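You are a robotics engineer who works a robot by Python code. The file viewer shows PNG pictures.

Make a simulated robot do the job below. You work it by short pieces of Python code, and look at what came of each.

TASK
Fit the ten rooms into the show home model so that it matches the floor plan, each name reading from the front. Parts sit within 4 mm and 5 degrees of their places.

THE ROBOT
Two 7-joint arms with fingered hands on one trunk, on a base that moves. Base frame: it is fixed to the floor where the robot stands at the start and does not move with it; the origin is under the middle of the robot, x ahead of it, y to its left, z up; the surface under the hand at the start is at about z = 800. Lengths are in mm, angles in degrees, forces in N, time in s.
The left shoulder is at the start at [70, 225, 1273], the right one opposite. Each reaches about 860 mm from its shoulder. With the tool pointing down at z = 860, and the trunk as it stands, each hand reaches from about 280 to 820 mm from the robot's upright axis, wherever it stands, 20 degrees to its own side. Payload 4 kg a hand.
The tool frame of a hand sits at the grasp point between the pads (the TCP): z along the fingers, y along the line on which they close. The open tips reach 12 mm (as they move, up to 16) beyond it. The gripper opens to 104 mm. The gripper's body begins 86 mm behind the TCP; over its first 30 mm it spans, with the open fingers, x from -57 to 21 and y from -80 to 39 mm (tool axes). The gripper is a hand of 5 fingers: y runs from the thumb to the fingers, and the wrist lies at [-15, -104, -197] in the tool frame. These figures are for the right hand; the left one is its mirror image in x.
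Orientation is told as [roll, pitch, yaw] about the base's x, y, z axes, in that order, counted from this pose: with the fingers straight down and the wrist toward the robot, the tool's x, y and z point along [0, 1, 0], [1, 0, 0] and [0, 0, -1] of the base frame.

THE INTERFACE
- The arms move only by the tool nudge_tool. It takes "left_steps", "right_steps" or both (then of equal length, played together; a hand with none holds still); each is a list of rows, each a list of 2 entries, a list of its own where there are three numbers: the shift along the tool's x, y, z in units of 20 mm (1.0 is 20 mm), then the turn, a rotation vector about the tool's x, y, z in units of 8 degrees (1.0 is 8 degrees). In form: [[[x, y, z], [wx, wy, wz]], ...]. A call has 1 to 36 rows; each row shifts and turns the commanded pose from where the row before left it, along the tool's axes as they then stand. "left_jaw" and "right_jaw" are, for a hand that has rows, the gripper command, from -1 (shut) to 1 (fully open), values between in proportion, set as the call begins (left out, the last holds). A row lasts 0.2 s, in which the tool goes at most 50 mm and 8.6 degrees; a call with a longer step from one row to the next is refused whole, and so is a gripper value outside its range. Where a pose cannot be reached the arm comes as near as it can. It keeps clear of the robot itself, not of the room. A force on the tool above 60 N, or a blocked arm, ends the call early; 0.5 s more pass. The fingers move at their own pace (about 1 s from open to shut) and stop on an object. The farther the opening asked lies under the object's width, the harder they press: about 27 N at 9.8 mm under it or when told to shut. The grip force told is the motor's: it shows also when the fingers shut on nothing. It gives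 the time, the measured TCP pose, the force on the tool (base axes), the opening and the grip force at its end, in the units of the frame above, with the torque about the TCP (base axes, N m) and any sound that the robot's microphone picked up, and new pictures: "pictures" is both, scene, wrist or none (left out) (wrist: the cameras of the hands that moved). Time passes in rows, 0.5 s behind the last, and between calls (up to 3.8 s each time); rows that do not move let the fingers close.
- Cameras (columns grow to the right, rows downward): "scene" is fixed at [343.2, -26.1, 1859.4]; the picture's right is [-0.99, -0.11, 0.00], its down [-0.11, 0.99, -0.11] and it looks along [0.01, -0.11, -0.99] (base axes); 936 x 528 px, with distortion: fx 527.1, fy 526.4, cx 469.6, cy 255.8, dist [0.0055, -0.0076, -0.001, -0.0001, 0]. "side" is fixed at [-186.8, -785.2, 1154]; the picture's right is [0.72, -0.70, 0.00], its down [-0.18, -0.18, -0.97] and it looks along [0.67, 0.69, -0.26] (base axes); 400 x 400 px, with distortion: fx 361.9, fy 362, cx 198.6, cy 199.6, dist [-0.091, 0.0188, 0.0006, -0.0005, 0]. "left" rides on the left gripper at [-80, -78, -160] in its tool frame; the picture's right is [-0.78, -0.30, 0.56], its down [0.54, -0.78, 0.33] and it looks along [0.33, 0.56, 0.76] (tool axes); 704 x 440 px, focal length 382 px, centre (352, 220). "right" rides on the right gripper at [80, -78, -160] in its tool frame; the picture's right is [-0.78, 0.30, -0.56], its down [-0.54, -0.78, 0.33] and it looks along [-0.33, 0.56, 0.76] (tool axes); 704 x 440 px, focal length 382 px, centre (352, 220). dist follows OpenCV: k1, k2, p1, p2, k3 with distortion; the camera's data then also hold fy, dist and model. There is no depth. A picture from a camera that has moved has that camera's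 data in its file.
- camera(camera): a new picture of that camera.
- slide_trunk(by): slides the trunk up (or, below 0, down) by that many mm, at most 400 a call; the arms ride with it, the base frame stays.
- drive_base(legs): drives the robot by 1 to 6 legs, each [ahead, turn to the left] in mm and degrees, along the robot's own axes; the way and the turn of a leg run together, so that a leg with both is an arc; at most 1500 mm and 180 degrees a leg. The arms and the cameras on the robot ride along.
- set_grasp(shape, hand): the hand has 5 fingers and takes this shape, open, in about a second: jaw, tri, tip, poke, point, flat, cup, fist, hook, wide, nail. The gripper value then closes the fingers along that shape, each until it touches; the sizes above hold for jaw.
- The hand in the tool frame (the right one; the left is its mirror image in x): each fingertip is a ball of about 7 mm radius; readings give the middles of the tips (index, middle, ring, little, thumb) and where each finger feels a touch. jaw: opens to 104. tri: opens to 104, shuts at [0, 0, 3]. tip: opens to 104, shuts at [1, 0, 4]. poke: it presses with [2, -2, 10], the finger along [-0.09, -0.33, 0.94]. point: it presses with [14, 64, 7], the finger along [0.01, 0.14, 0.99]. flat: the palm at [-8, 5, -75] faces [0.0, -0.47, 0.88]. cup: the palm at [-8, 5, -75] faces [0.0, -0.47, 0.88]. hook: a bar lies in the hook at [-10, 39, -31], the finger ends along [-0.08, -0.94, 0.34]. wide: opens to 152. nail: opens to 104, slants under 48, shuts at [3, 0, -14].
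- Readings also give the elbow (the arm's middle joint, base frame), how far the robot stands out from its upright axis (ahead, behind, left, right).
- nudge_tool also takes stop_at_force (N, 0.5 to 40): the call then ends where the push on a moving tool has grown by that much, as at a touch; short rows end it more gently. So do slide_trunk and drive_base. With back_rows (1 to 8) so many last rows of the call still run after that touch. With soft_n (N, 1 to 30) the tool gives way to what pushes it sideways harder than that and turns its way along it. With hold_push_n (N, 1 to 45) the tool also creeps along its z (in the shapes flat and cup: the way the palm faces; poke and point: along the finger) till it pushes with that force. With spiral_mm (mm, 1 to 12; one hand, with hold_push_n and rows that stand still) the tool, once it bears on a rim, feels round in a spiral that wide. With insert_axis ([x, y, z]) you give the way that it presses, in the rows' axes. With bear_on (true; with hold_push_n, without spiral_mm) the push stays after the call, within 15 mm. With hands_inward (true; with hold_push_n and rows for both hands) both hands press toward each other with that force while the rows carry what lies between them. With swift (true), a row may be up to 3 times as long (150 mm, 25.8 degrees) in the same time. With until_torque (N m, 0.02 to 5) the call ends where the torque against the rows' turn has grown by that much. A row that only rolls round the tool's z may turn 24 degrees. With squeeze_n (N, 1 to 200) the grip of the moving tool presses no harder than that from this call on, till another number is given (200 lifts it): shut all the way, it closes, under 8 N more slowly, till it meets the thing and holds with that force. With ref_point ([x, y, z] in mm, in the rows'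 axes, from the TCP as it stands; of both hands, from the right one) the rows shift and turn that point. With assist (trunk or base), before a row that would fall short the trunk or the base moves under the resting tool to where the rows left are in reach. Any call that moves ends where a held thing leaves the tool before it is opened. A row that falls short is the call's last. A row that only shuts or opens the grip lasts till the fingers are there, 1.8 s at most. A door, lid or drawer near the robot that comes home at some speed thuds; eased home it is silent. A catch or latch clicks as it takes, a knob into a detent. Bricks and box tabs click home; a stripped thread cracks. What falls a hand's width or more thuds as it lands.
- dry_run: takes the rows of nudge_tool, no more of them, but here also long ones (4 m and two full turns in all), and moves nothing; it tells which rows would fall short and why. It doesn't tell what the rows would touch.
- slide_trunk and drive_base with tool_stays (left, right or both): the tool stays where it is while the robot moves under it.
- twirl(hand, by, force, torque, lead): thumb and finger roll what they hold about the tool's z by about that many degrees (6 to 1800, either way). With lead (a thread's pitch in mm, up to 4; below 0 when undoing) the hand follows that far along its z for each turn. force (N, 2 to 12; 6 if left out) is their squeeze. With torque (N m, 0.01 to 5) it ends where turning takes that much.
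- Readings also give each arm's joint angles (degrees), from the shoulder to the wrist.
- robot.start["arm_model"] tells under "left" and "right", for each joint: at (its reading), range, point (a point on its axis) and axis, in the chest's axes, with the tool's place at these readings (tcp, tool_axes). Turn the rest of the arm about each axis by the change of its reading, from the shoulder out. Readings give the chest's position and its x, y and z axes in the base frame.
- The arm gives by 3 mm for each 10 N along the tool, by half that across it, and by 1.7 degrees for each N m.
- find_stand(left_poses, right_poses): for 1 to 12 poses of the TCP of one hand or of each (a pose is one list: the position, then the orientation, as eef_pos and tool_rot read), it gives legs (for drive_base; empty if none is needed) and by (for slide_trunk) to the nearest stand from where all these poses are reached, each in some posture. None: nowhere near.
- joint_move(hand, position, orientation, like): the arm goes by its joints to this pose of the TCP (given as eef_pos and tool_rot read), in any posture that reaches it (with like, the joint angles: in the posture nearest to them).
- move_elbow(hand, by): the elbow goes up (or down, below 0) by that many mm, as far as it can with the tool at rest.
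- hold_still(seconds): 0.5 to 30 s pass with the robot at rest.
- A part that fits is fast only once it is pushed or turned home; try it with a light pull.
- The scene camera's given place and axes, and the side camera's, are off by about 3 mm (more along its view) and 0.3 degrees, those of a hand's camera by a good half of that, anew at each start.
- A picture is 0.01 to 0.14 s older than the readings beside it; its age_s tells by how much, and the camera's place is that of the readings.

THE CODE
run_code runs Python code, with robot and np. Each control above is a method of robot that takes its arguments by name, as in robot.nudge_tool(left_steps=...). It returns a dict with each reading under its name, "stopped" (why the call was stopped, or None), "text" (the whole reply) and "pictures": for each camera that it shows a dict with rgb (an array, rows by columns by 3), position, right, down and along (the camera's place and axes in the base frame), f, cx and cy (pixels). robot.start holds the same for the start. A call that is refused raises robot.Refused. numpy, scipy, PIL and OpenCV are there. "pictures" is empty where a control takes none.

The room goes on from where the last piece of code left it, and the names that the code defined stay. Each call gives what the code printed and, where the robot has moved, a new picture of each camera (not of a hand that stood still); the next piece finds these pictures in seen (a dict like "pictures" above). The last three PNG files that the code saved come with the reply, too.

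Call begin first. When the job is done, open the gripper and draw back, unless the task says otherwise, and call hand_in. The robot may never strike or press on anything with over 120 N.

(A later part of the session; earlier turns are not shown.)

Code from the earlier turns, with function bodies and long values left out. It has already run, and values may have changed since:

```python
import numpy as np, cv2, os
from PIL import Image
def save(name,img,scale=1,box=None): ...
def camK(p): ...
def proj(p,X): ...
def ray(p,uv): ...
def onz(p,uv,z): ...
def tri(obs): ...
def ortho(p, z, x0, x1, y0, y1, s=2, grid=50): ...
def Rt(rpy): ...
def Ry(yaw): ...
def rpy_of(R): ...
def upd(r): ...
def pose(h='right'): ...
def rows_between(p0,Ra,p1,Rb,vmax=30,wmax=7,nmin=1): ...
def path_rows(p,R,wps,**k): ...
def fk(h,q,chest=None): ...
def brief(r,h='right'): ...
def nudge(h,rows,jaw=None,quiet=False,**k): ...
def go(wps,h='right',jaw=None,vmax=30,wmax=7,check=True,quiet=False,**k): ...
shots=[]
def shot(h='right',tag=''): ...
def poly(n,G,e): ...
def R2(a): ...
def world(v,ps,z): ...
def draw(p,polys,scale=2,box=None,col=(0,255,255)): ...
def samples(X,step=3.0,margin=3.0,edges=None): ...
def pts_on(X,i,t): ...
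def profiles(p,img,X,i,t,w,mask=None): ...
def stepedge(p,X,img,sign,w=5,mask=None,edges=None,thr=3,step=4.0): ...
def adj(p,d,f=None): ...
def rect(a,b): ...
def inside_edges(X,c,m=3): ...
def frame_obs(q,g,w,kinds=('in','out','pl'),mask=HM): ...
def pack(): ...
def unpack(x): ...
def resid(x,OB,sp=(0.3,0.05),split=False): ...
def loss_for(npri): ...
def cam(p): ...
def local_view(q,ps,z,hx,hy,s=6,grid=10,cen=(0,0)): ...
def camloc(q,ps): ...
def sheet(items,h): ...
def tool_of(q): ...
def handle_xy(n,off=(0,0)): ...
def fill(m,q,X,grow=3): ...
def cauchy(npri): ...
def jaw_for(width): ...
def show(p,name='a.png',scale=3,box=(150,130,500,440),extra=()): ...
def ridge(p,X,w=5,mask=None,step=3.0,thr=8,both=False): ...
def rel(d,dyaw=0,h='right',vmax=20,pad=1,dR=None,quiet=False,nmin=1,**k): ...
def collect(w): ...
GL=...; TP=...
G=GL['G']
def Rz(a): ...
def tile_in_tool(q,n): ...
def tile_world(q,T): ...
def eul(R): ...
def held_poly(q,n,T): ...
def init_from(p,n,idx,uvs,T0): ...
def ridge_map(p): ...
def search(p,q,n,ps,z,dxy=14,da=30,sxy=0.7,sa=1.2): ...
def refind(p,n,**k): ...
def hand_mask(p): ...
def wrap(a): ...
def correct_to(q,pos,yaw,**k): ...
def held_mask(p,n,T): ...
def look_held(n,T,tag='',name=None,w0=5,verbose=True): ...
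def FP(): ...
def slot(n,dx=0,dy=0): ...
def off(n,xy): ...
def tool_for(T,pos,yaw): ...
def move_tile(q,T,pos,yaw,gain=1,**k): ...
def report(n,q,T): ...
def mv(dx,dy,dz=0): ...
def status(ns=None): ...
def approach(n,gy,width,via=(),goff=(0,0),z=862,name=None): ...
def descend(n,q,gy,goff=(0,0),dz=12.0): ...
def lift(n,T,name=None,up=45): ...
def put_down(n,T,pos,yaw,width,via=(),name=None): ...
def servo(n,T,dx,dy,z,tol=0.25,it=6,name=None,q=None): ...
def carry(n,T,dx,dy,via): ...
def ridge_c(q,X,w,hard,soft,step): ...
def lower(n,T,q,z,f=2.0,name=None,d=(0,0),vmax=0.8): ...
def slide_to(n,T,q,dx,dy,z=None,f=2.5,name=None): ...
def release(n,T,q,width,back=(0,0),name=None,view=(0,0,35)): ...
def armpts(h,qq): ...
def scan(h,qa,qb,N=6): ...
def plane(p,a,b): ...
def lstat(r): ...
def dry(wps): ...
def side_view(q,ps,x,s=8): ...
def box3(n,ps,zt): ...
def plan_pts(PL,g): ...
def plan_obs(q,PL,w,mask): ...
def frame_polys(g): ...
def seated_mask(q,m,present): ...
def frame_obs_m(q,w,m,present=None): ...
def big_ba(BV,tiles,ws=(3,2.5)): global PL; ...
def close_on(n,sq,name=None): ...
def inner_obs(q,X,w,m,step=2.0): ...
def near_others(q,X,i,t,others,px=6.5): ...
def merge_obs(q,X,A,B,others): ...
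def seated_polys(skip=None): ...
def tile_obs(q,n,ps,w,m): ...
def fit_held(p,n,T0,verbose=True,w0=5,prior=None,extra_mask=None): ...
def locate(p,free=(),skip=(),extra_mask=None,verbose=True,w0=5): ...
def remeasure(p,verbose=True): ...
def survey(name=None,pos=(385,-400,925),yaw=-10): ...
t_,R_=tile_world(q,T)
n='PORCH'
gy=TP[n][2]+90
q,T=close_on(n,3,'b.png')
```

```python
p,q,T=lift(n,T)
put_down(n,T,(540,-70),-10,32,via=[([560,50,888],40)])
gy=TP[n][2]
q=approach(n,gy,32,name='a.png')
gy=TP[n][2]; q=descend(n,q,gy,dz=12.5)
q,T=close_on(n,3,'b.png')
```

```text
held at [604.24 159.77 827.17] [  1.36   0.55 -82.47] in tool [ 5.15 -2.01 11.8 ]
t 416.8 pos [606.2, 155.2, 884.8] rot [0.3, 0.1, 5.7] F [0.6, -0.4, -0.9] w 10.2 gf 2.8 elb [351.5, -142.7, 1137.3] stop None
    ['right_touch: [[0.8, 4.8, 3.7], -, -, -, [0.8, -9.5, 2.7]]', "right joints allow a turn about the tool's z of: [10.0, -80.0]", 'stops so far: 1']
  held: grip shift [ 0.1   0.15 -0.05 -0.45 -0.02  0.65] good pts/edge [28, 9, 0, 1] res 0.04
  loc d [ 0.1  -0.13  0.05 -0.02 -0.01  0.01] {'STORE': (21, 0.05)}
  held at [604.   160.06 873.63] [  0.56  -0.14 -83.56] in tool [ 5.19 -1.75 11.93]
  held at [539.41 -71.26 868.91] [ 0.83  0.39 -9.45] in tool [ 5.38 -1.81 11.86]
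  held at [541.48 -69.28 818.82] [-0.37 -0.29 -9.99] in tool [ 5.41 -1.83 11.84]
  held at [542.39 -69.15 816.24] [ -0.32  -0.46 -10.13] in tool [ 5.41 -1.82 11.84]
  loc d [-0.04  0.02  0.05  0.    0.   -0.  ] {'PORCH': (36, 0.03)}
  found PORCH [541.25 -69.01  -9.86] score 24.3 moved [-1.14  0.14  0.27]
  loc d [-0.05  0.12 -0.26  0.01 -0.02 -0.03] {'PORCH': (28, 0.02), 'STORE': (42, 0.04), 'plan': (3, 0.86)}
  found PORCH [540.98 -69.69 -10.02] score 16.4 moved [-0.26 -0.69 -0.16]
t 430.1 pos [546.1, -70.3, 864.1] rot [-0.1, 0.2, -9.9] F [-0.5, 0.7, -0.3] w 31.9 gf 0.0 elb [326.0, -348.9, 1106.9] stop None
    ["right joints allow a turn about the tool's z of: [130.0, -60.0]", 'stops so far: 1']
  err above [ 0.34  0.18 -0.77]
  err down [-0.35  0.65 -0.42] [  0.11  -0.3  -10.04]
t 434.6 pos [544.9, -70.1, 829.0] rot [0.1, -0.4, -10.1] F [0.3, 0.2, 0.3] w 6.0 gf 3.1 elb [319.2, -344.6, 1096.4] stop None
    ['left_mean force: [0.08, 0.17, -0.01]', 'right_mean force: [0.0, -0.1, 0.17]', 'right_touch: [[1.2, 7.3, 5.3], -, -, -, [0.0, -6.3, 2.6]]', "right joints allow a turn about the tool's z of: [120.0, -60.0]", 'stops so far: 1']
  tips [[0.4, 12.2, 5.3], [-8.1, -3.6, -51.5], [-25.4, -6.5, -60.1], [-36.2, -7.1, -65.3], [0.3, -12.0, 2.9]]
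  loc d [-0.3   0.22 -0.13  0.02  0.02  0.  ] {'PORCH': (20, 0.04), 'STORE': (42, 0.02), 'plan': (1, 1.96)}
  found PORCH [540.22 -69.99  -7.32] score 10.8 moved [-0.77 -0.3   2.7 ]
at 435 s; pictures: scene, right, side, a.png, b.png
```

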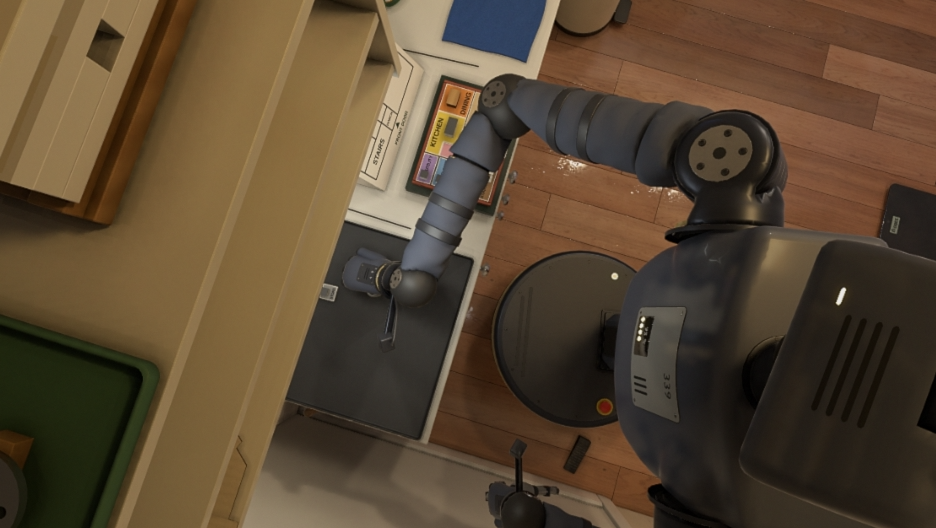

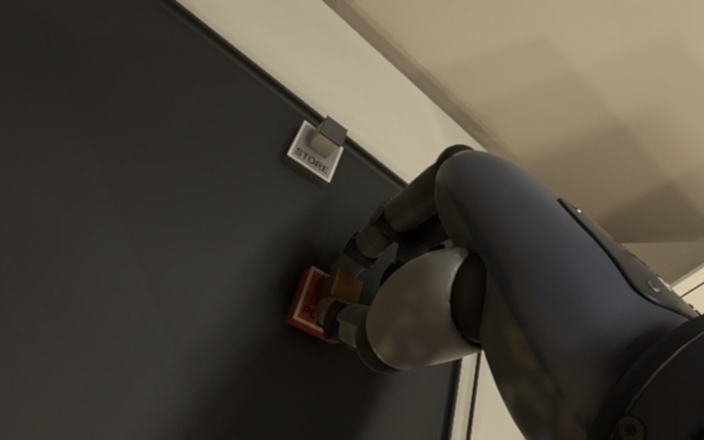

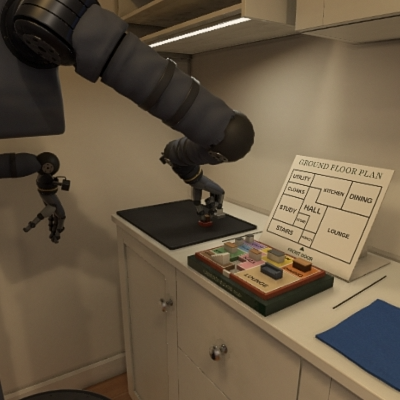

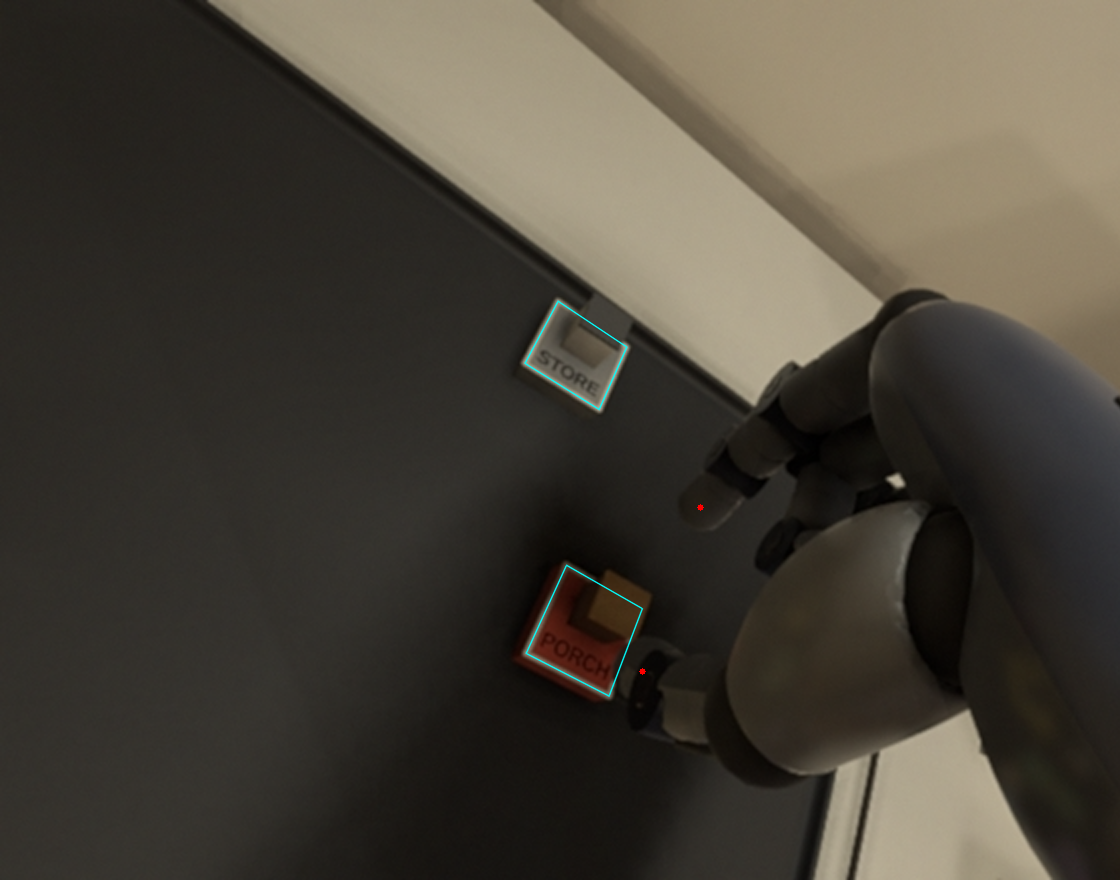

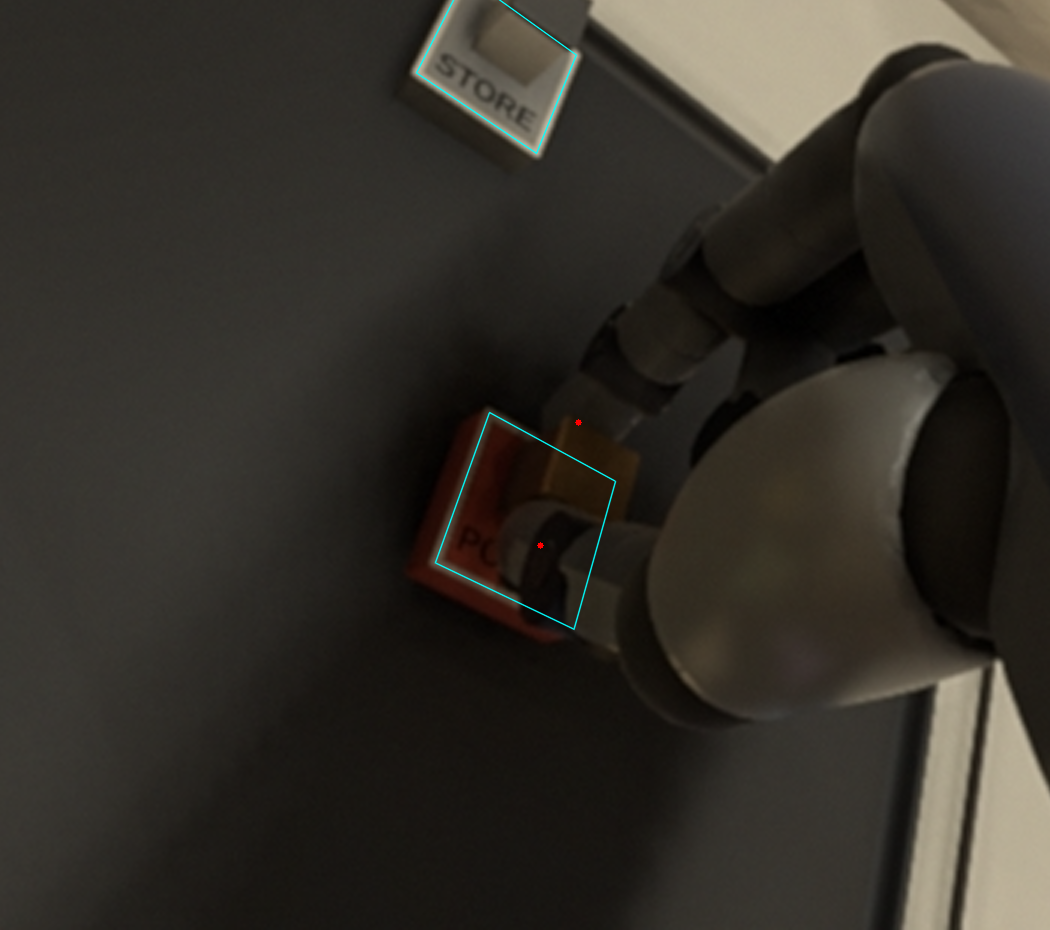

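```python
def show_box(n,q,T,name,box=(250,220,400,370),scale=7):
    p=shots[-1]; t_,R_=tile_world(q,T); v=poly(n,G,0.3); B=np.c_[v,np.full(len(v),-10.)]@R_.T+t_
    im=dict(q); im['rgb']=np.clip(255*(p['rgb']/255.)**0.7,0,255).astype(np.uint8)
    a=draw(im,[],scale,box); b=draw(im,[held_poly(q,n,T),B]+seated_polys(),scale,box)
    Image.fromarray(np.hstack([a,b])).save(name)
p,q,T=lift(n,T,up=60)
q,T=carry(n,T,0.55,0.1,[([430,-230,905],-10)])
q,T=servo(n,T,0.55,0.1,849,q=q,tol=0.4)
print(shots[-1]['info'],shots[-1]['fitq']); show_box(n,q,T,'a.png',(255,235,385,375),6)
```

```text
held at [539.97 -69.85 826.74] [ -0.57   1.52 -10.6 ] in tool [-0.02 -5.44 12.38]
t 437.4 pos [544.9, -71.6, 898.2] rot [0.0, -0.4, -10.1] F [0.6, 0.4, 0.0] w 4.8 gf 3.1 elb [329.5, -359.8, 1122.2] stop None
    ['right_touch: [[0.8, 6.7, 5.4], -, -, -, [0.9, -5.0, 3.6]]', "right joints allow a turn about the tool's z of: [110.0, -220.0]", 'stops so far: 1']
  held: grip shift [ 0.64 -0.23  0.16  0.67  0.45  2.89] good pts/edge [10, 0, 0, 28] res 0.04
  loc d [-0.42 -0.75 -0.64 -0.07  0.02 -0.07] {'STORE': (44, 0.08), 'plan': (5, 0.21)}
  held at [539.79 -70.73 885.78] [  0.41   0.6  -10.23] in tool [ 0.12 -5.35 12.34]
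  held: grip shift [ 0.3  -0.14  0.04  0.11  0.43  1.12] good pts/edge [8, 0, 0, 28] res 0.07
  loc d [ 0.26  0.44 -0.23  0.03  0.03 -0.11] {'UTILITY': (64, 0.15), 'CLOAKS': (75, 0.16), 'STUDY': (111, 0.08), 'STAIRS': (92, 0.07), 'HALL': (86, 0.12), 'KITCHEN': (76, 0.17), 'LOUNGE': (24, 0.25), 'out': (72, 0.14), 'int': (5, 0.37), 'plan': (118, 0.1)}
  held at [ 330.61 -361.96  879.4 ] [-0.02 -0.36 -8.71] in tool [-0.38 -5.16 12.27]
  PORCH offset [2.89 0.36] z 879.4 tilt [-0.02 -0.36] yaw err 1.94
  PORCH offset [-1.02 -0.35] z 850.0 tilt [-1.58  1.8 ] yaw err -1.25
  PORCH offset [0.65 0.76] z 849.49 tilt [0.16 0.03] yaw err 0.08
  PORCH offset [0.76 0.68] z 849.39 tilt [0.18 0.1 ] yaw err 0.06
  PORCH offset [ 1.07 -0.32] z 848.25 tilt [0.01 0.18] yaw err -0.03
  PORCH offset [ 0.17 -0.67] z 849.09 tilt [0.07 0.18] yaw err 0.01
  not converged
{'UTILITY': (65, 0.12), 'CLOAKS': (75, 0.17), 'STUDY': (93, 0.05), 'STAIRS': (85, 0.1), 'HALL': (78, 0.07), 'KITCHEN': (72, 0.11), 'LOUNGE': (12, 0.25), 'out': (76, 0.21), 'int': (3, 0.67), 'plan': (90, 0.1)} [12, 0, 5, 27]
at 448 s; pictures: scene, right, side, a.png
```

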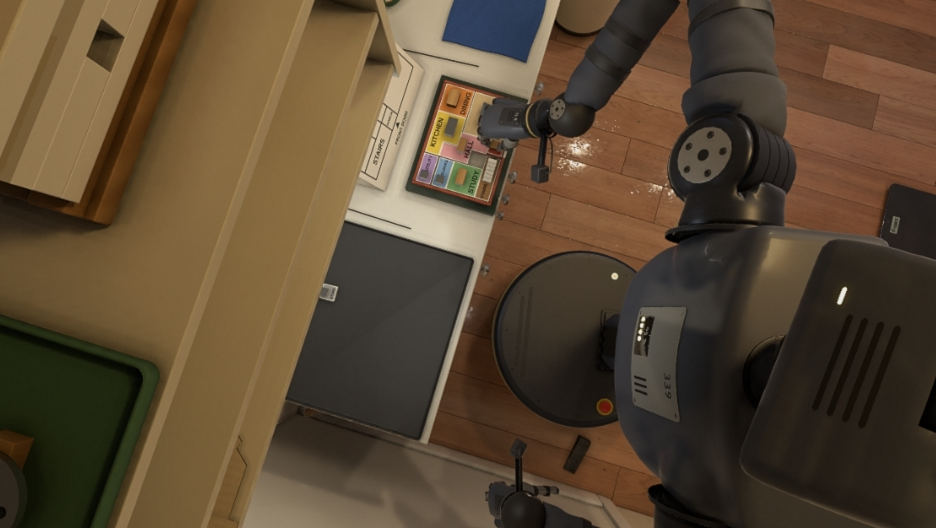

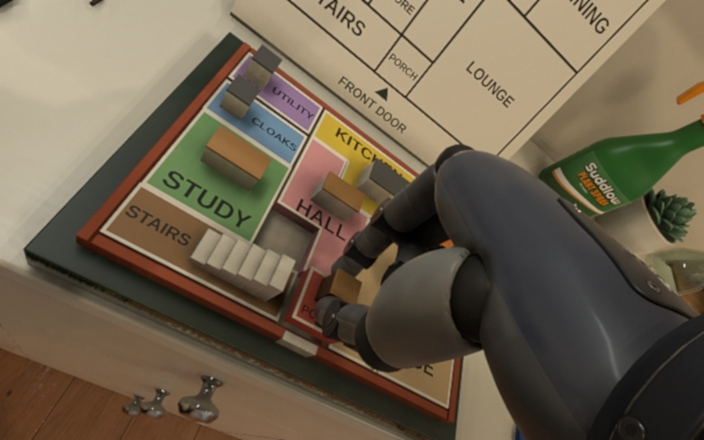

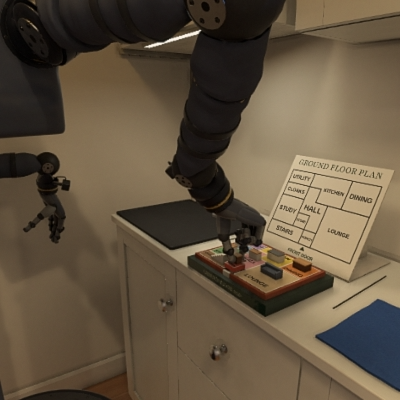

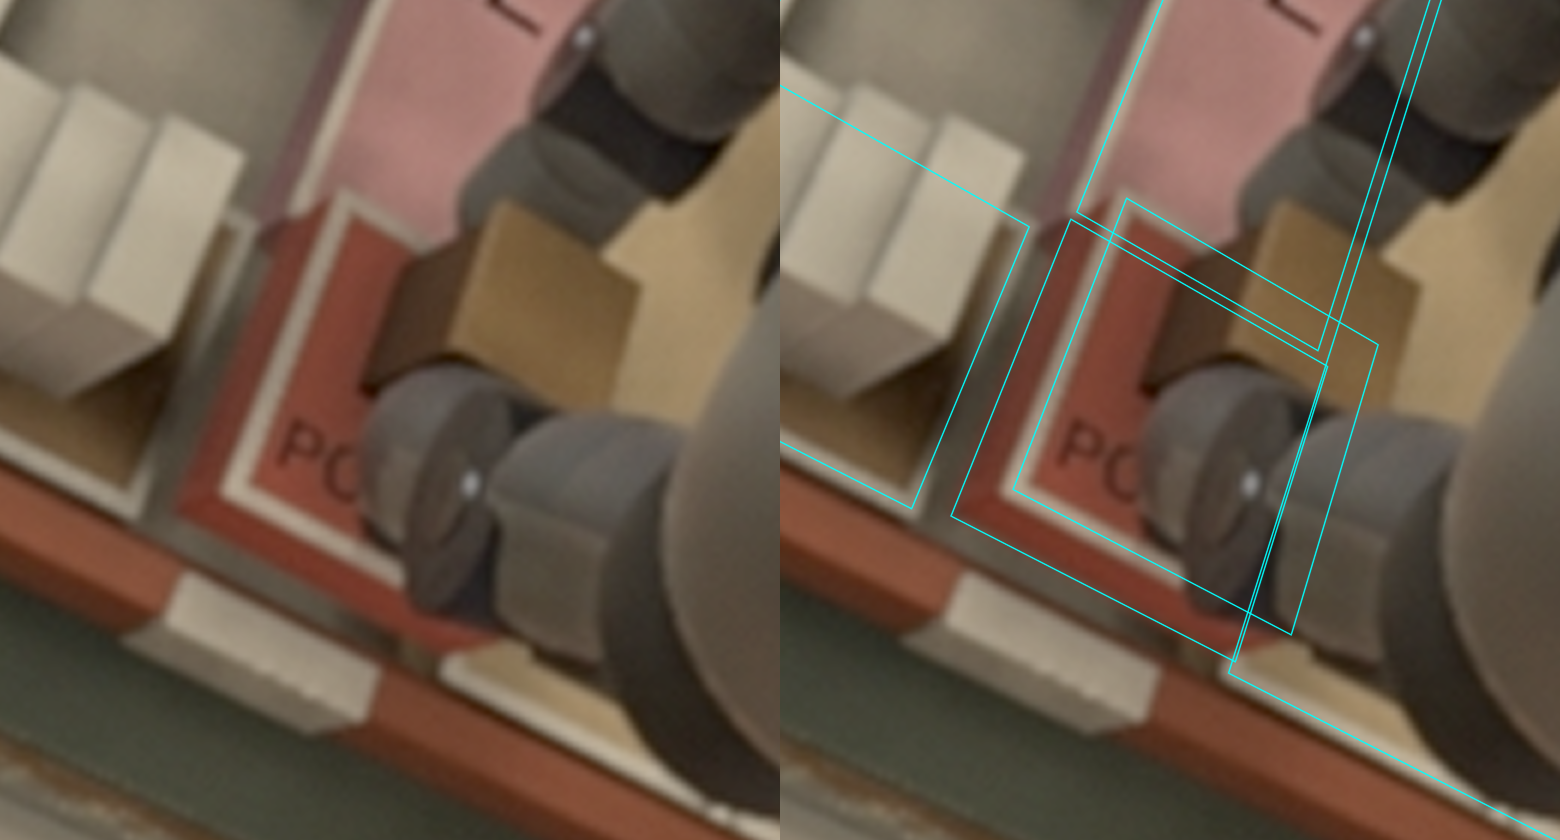

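```python
def insert(n,T,q,dx,dy,f=1.6):
    for z in (847.3,844,840.5,837.0):
        t_,R_=tile_world(q,T); e=np.clip((np.array([dx,dy])-off(n,t_))*0.7,-0.8,0.8)
        q,T=lower(n,T,q,z,vmax=0.6,f=f,d=e)
        t_,R_=tile_world(q,T)
        if t_[2]>z+1.3 or np.abs(eul(R_)[:2]).max()>3: print('  halt'); break
    return q,T
q,T=insert(n,T,q,0.55,0.1); show_box(n,q,T,'a.png',(255,235,385,375),6)
```

```text
PORCH offset [0.04 0.09] z 846.69 tilt [0.25 0.13] yaw err 0.1
    F [0.16, -0.34, -0.28] [12, 0, 4, 28]
  PORCH offset [0.54 0.07] z 844.34 tilt [0.14 0.13] yaw err 0.11
    F [0.02, 0.03, -0.18] [12, 0, 4, 28]
  PORCH offset [0.5  0.83] z 841.44 tilt [0.37 0.05] yaw err 0.29
    F [0.04, 0.21, -0.2] [12, 0, 4, 28]
t 455.1 pos [332.7, -362.8, 848.2] rot [1.5, -2.4, -11.0] F [0.2, 0.8, -0.4] w 5.4 gf 3.0 elb [89.6, -552.7, 1249.2] stop stopped in row 10 (right hand): the force on the tool changed by as much as was asked; the commanded pose now lies on the row's line, as far along as the tool got
    ['left_mean force: [-0.52, -0.17, -0.3]', 'right_mean force: [0.19, 0.17, 1.28]', 'right_touch: [[0.8, 7.3, 4.7], -, -, -, [-0.1, -6.8, 3.7]]', "right joints allow a turn about the tool's z of: [110.0, -40.0]", 'stops so far: 1', "stopped in row 10 (right hand): the force on the tool changed by as much as was asked; the commanded pose now lies on the row's line, as far along as the tool got"]
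  PORCH offset [ 1.01 -0.64] z 836.49 tilt [-0.03 -0.42] yaw err 0.48
    F [0.19, 0.17, 1.28] [11, 0, 4, 28]
at 455 s; pictures: scene, right, side, a.png
```

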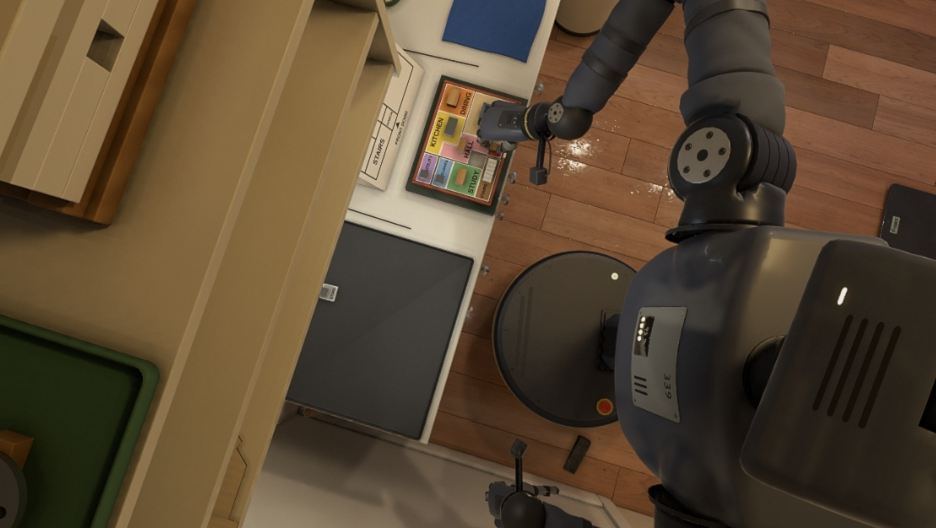

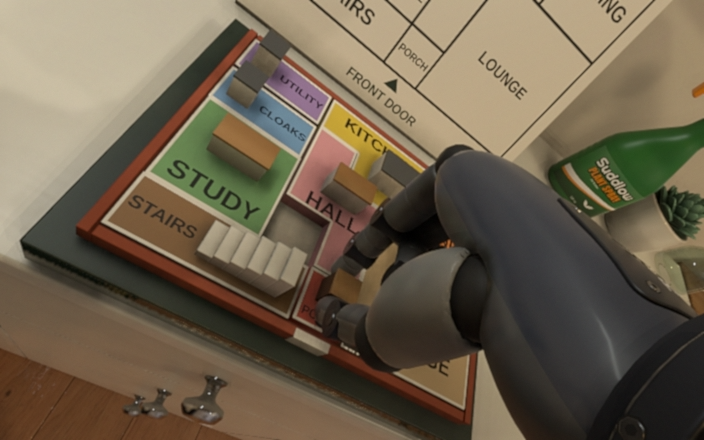

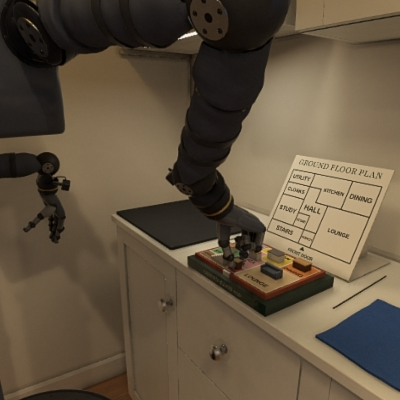

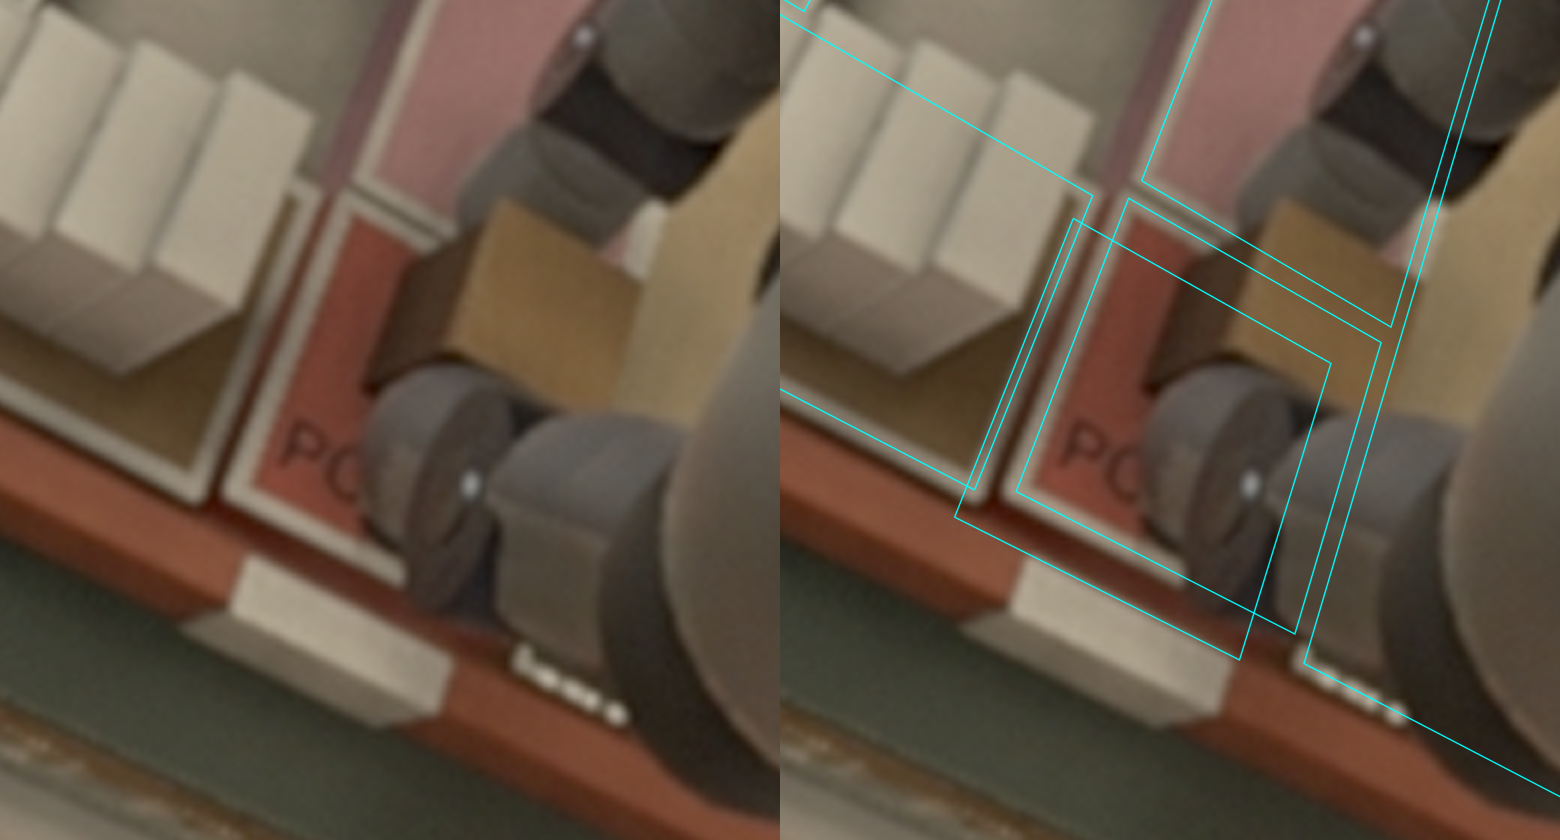

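```python
q=release(n,T,q,24,view=(20,-20,40))
q=survey('a.png',pos=(365,-405,925))
n='STORE'; gy=TP[n][2]+90
q=approach(n,gy,31,via=[([440,-150,915],30),([540,-50,900],70)])
gy=TP[n][2]+90; q=descend(n,q,gy,dz=12.3)
q,T=close_on(n,3,'b.png')
```

```text
loc d [ 0.58  0.63 -0.63  0.12  0.04  0.  ] {'UTILITY': (65, 0.18), 'CLOAKS': (76, 0.17), 'STUDY': (116, 0.08), 'STAIRS': (98, 0.06), 'PORCH': (35, 0.06), 'HALL': (117, 0.07), 'KITCHEN': (108, 0.15), 'DINING': (15, 0.33), 'LOUNGE': (128, 0.16), 'out': (79, 0.05), 'plan': (133, 0.09)}
  found PORCH [ 328.37 -362.59  -10.58] score 22.1 moved [-0.21  0.01 -0.41]
   UTILITY offset [0.55 0.51] yaw err -0.15
   CLOAKS offset [-1.82  0.47] yaw err -0.24
   STUDY offset [-1.18  0.1 ] yaw err -0.04
   STAIRS offset [-0.6   0.63] yaw err 0.0
   PORCH offset [ 0.8  -0.67] yaw err 0.07
   HALL offset [ 1.11 -1.13] yaw err -0.03
   KITCHEN offset [ 0.49 -1.19] yaw err 0.01
   DINING offset [ 0.47 -0.35] yaw err 0.05
   LOUNGE offset [-0.87 -0.4 ] yaw err -0.07
  loc d [ 0.17  0.55 -0.94 -0.   -0.02  0.04] {'UTILITY': (61, 0.14), 'CLOAKS': (67, 0.13), 'STUDY': (116, 0.1), 'STAIRS': (92, 0.06), 'PORCH': (43, 0.19), 'HALL': (120, 0.06), 'KITCHEN': (135, 0.14), 'DINING': (68, 0.08), 'LOUNGE': (128, 0.04), 'out': (83, 0.08), 'plan': (133, 0.07)}
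   UTILITY offset [0.48 0.58] yaw err -0.05
   CLOAKS offset [-1.91  0.55] yaw err -0.2
   STUDY offset [-1.3   0.13] yaw err -0.01
   STAIRS offset [-0.74  0.51] yaw err 0.03
   PORCH offset [ 0.8  -0.67] yaw err 0.07
   HALL offset [ 0.99 -1.17] yaw err -0.02
   KITCHEN offset [ 0.44 -1.22] yaw err 0.05
   DINING offset [ 0.57 -0.56] yaw err -0.01
   LOUNGE offset [-0.87 -0.51] yaw err -0.0
  loc d [-0.04  0.03  0.06  0.    0.    0.  ] {'STORE': (33, 0.02)}
  found STORE [626.77 -43.54  -8.  ] score 16.3 moved [ 0.07  0.16 -0.02]
t 466.7 pos [629.6, -44.1, 860.3] rot [-0.1, 0.4, 82.2] F [0.3, 0.2, -0.5] w 28.5 gf 0.0 elb [363.1, -284.8, 1138.8] stop None
    ["right joints allow a turn about the tool's z of: [30.0, -10.0]", 'stops so far: 1']
  err above [ 0.29  0.39 -0.61]
  err down [0.49 1.29 1.17] [6.000e-02 6.000e-02 8.182e+01]
  err down [-0.15  0.06 -0.28]
t 471.6 pos [630.8, -43.9, 828.6] rot [0.1, 0.1, 81.9] F [0.5, -0.5, 0.3] w 8.8 gf 3.0 elb [361.6, -264.6, 1125.2] stop None
    ['left_mean force: [-0.32, 0.12, 0.03]', 'right_mean force: [0.04, -0.22, 0.15]', 'right_touch: [[-0.3, 7.9, 4.3], -, -, -, [0.0, -5.8, 2.8]]', "right joints allow a turn about the tool's z of: [30.0, -10.0]", 'stops so far: 1']
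  tips [[0.2, 13.6, 3.0], [-9.4, -3.8, -52.5], [-25.4, -6.7, -59.9], [-35.3, -6.6, -65.7], [0.2, -12.0, 3.1]]
  loc d [ 0.03 -0.02 -0.04 -0.   -0.   -0.  ] {'STORE': (25, 0.02)}
  found STORE [627.11 -43.56  -7.44] score 12.3 moved [ 0.34 -0.03  0.56]
at 472 s; pictures: scene, right, side, a.png, b.png
```

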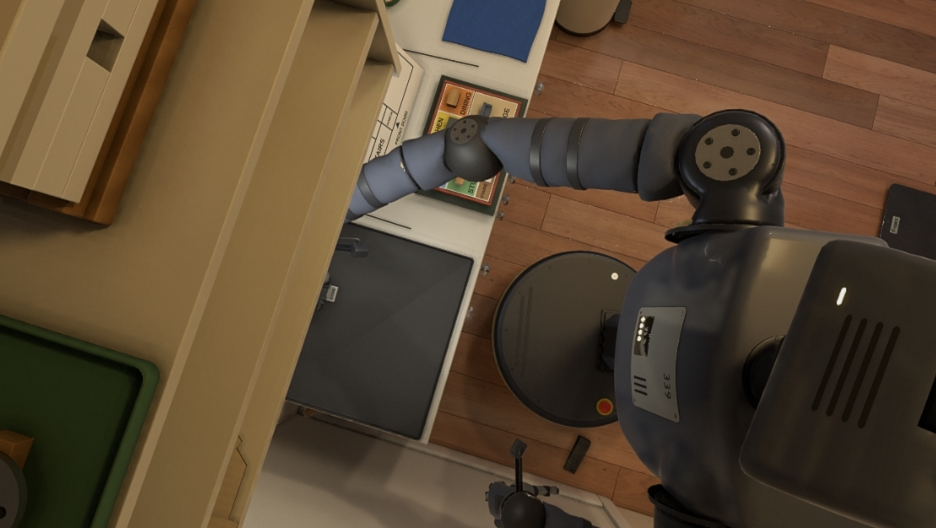

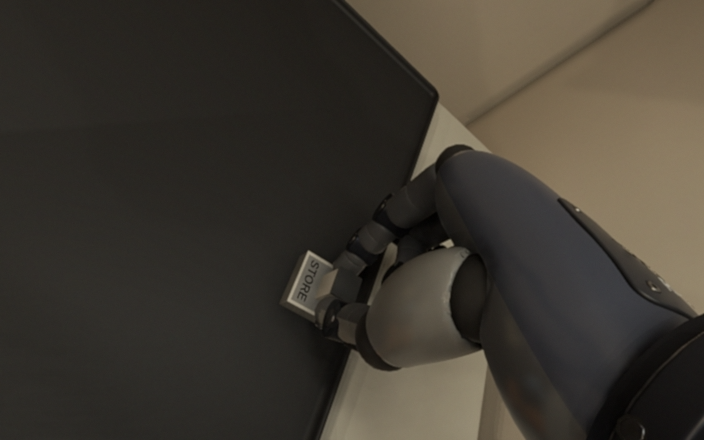

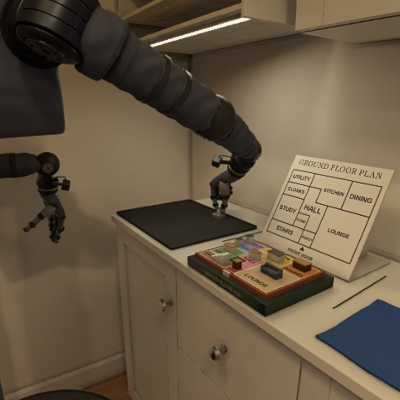

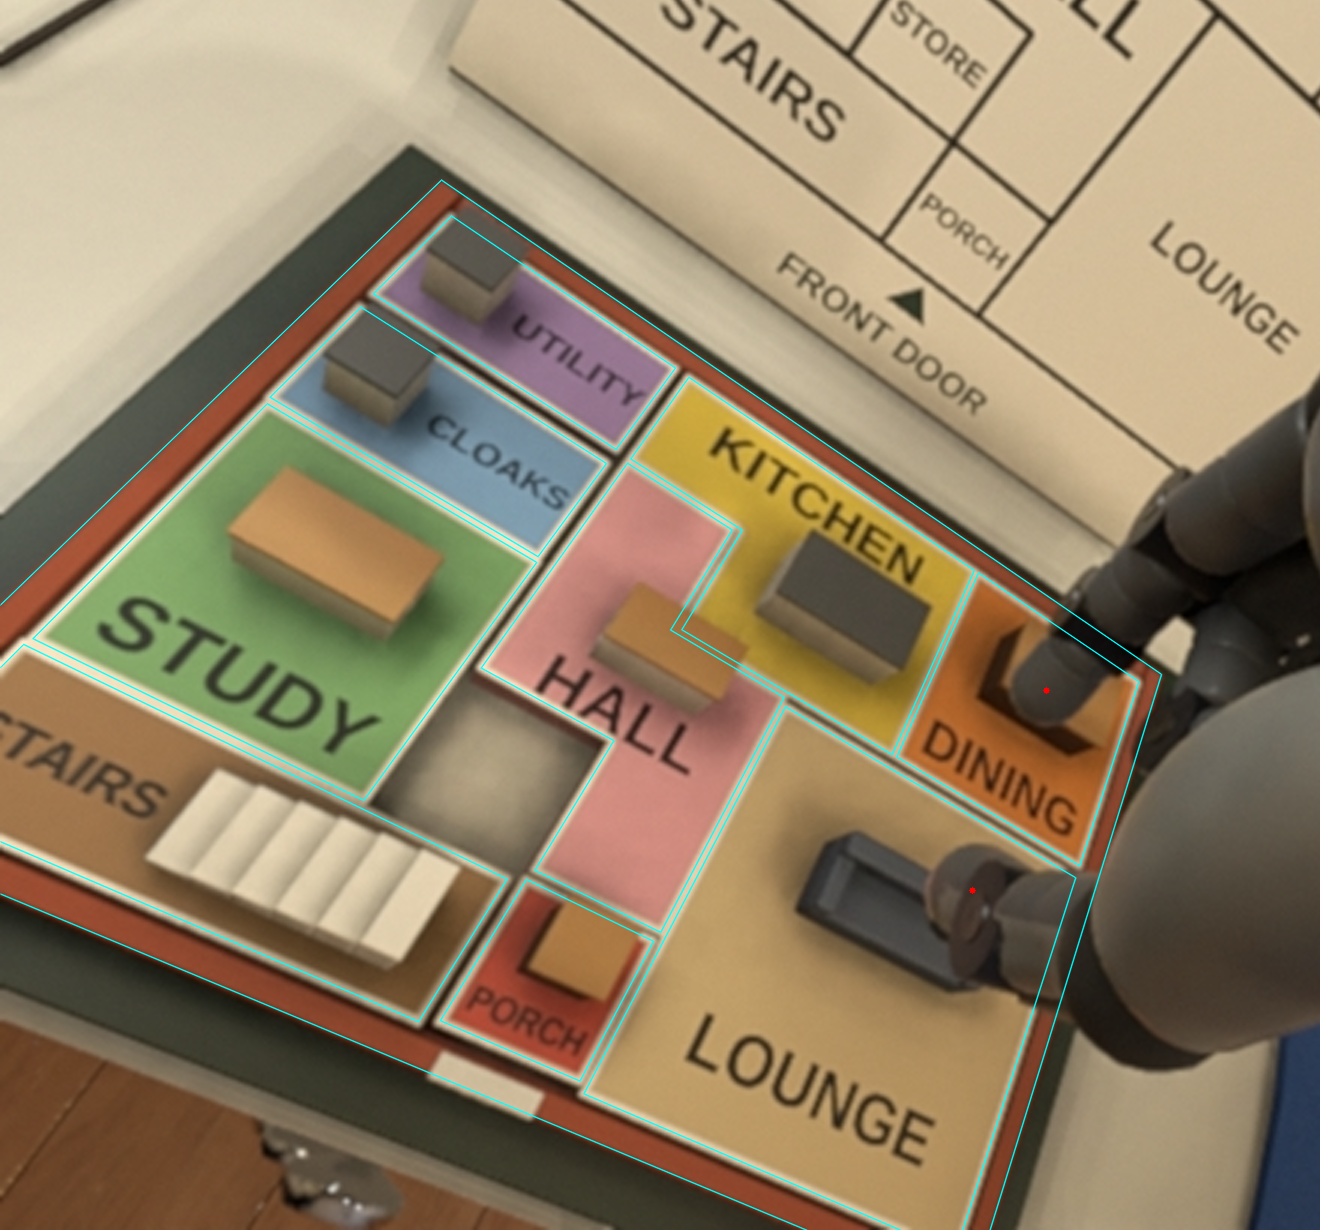

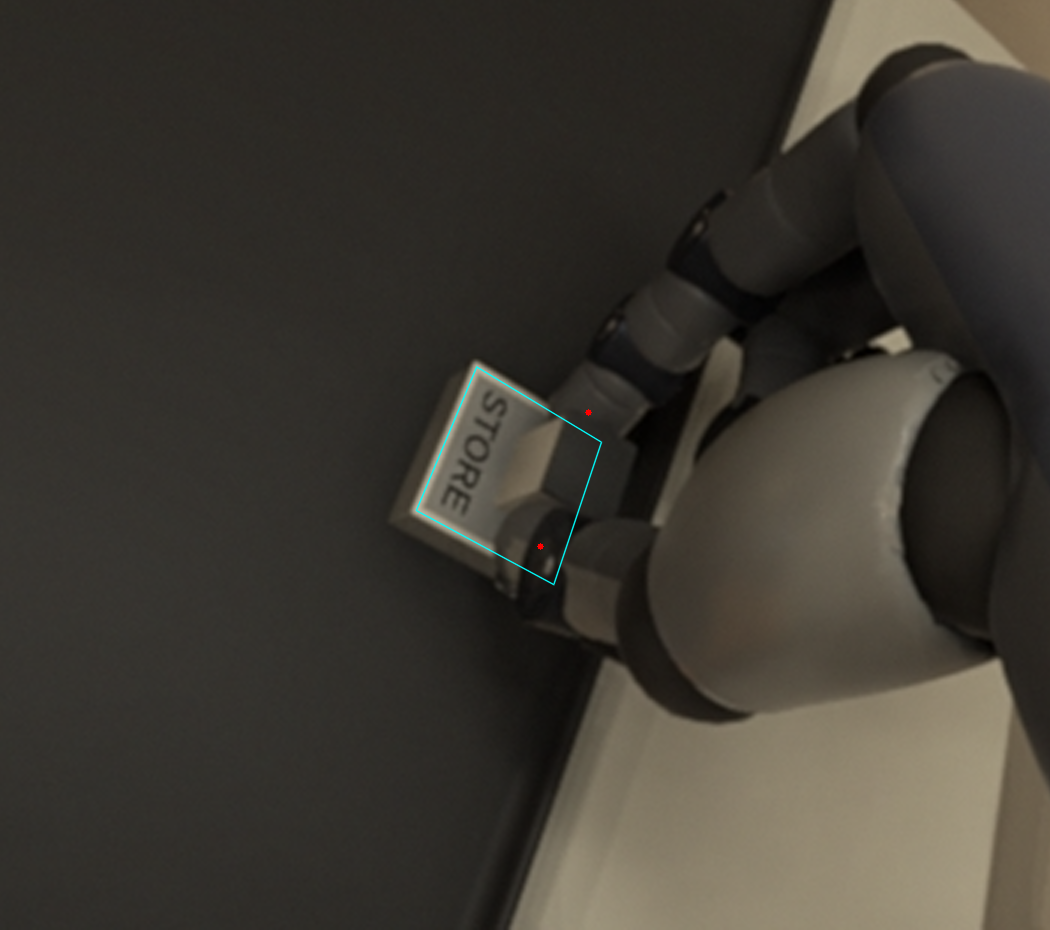

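```python
p,q,T=lift(n,T,up=60)
q,T=carry(n,T,0.15,-0.5,[([500,-70,902],80),([410,-230,905],80)])
q,T=servo(n,T,0.15,-0.5,849.5,q=q,tol=0.55,it=5)
print(shots[-1]['info'],shots[-1]['fitq']); show_box(n,q,T,'a.png',(255,225,385,365),6)
```

```text
held at [626.22 -43.61 827.48] [-0.33  0.04 -7.54] in tool [ 5.3   0.53 11.77]
t 474.3 pos [631.7, -43.7, 899.5] rot [-0.1, -0.1, 82.2] F [0.4, 0.2, 0.7] w 8.7 gf 3.4 elb [367.1, -302.0, 1154.0] stop None
    ['right_touch: [[-0.2, 7.6, 3.6], -, -, -, [0.1, -5.8, 2.8]]', "right joints allow a turn about the tool's z of: [170.0, -20.0]", 'stops so far: 1']
  held: grip shift [-0.06  0.15  0.04  0.44 -0.29  0.08] good pts/edge [28, 15, 0, 16] res 0.02
  loc d [0. 0. 0. 0. 0. 0.] {}
  held at [625.62 -43.83 886.96] [-0.24 -0.47 -7.16] in tool [ 5.24  0.58 11.81]
  held: grip shift [-0.13  0.18  0.07  0.72 -1.28  0.09] good pts/edge [28, 9, 0, 12] res 0.05
  loc d [ 0.57  0.26  0.55  0.04 -0.07 -0.03] {'STUDY': (46, 0.05), 'STAIRS': (101, 0.04), 'PORCH': (36, 0.2), 'HALL': (57, 0.14), 'KITCHEN': (24, 0.07), 'LOUNGE': (74, 0.08), 'out': (22, 0.21), 'plan': (7, 0.19)}
  held at [ 362.94 -340.01  878.63] [ -0.44  -0.89 -10.68] in tool [ 5.02  0.57 11.93]
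  STORE offset [ 0.57 -2.14] z 878.63 tilt [-0.44 -0.89] yaw err -0.03
  STORE offset [-0.41  0.14] z 849.76 tilt [0.17 0.77] yaw err -0.04
  STORE offset [ 0.73 -0.89] z 849.4 tilt [-0.18 -0.16] yaw err -0.06
  STORE offset [0.53 0.19] z 849.27 tilt [-0.15 -0.09] yaw err -0.02
  STORE offset [ 0.15 -0.72] z 850.19 tilt [-0.08 -0.37] yaw err 3.28
  not converged
{'STUDY': (40, 0.04), 'STAIRS': (98, 0.08), 'PORCH': (35, 0.18), 'HALL': (44, 0.22), 'KITCHEN': (20, 0.04), 'LOUNGE': (68, 0.1), 'out': (22, 0.19)} [27, 16, 0, 11]
at 484 s; pictures: scene, right, side, a.png
```

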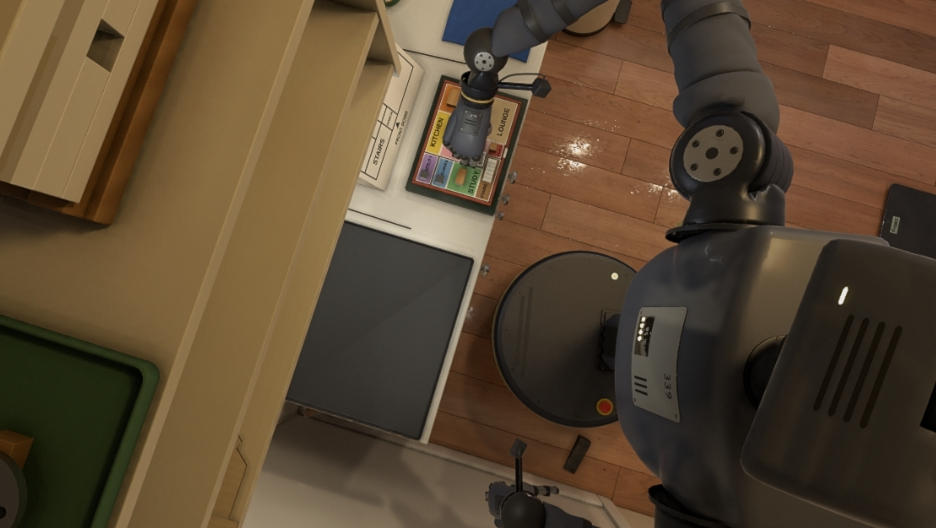

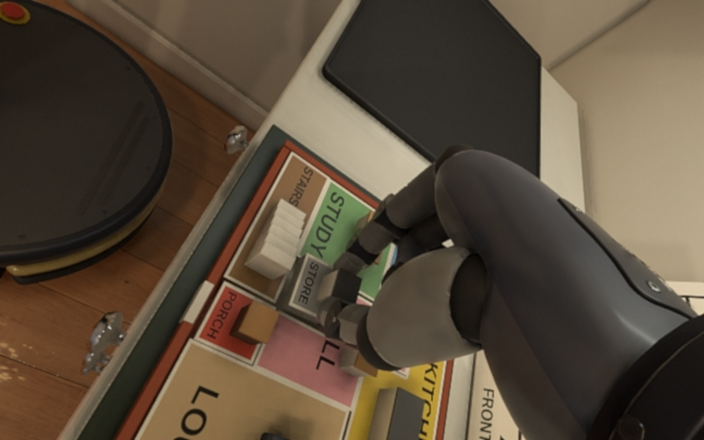

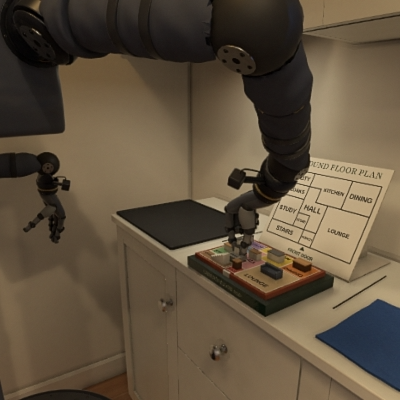

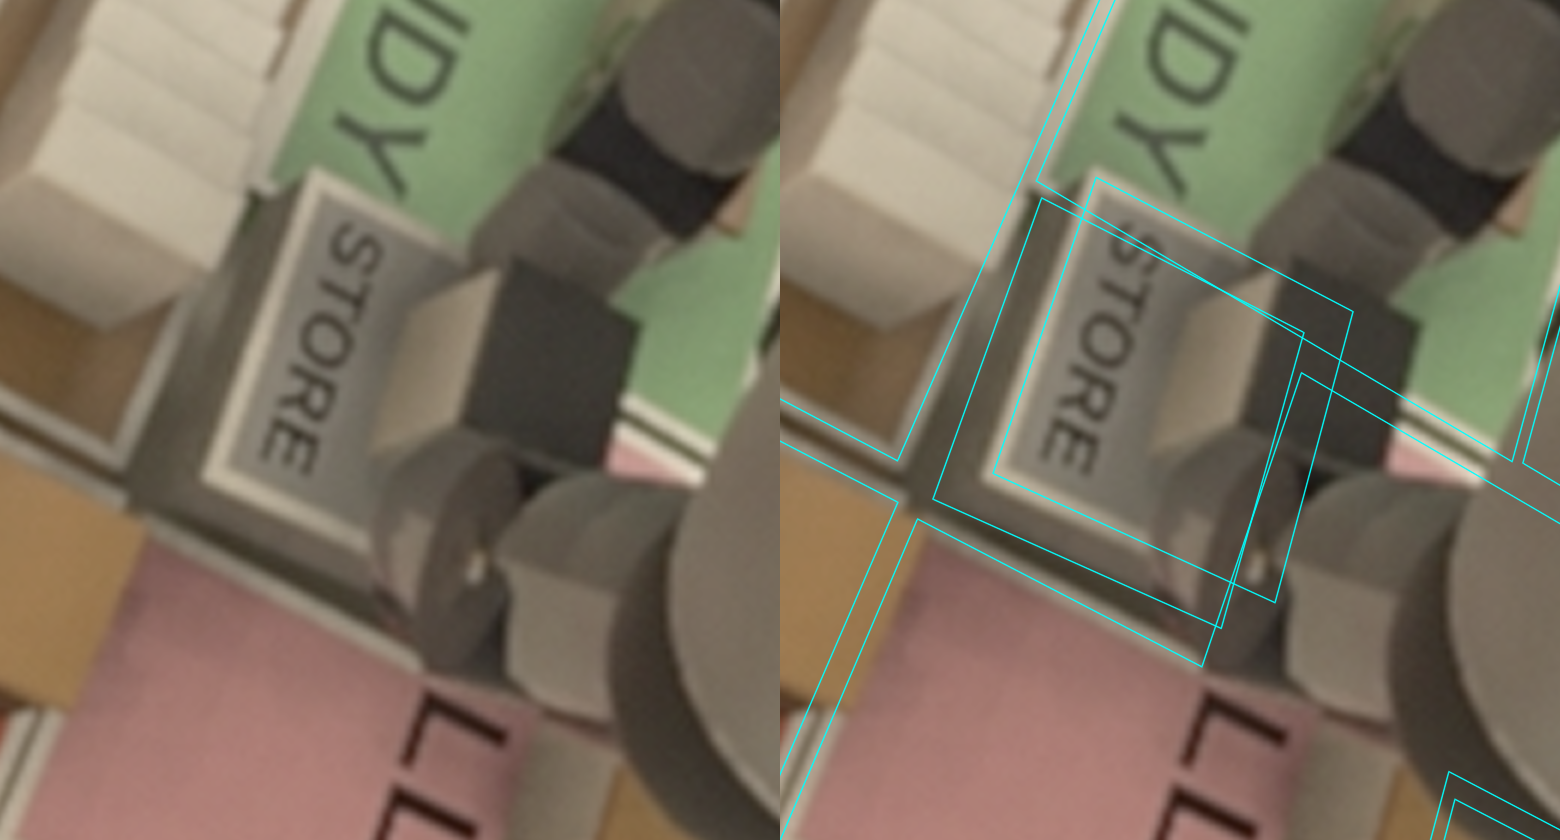

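```python
q,T=servo(n,T,0.15,-0.5,849.0,tol=0.7,it=5)
t_,R_=tile_world(q,T)
if abs(wrap(eul(R_)[2]-GL['fa']))<1.0 and np.abs(off(n,t_)-[0.15,-0.5]).max()<1.0:
    q,T=insert(n,T,q,0.15,-0.5)
show_box(n,q,T,'a.png',(255,225,385,365),6)
```

```text
STORE offset [ 0.17 -0.72] z 850.18 tilt [-0.07 -0.45] yaw err 3.28
  STORE offset [ 0.9  -1.38] z 848.63 tilt [-2.04 -0.3 ] yaw err 0.36
  STORE offset [ 0.66 -0.72] z 848.47 tilt [-0.48  0.02] yaw err -0.1
  STORE offset [-0.65 -0.29] z 847.92 tilt [-0.6   0.91] yaw err -3.99
    F [0.12, 0.13, -0.03] [28, 16, 0, 12]
  STORE offset [-0.52 -0.48] z 844.12 tilt [-0.99  2.17] yaw err -2.26
    F [0.6, 0.14, 0.54] [27, 15, 0, 12]
  STORE offset [0.44 0.05] z 840.69 tilt [-0.43  0.1 ] yaw err -2.79
    F [0.37, -0.08, -0.57] [27, 16, 0, 11]
  STORE offset [ 0.06 -0.46] z 836.98 tilt [-0.24  0.23] yaw err -2.55
    F [-0.12, -0.28, 0.04] [25, 9, 0, 11]
at 493 s; pictures: scene, right, side, a.png
```

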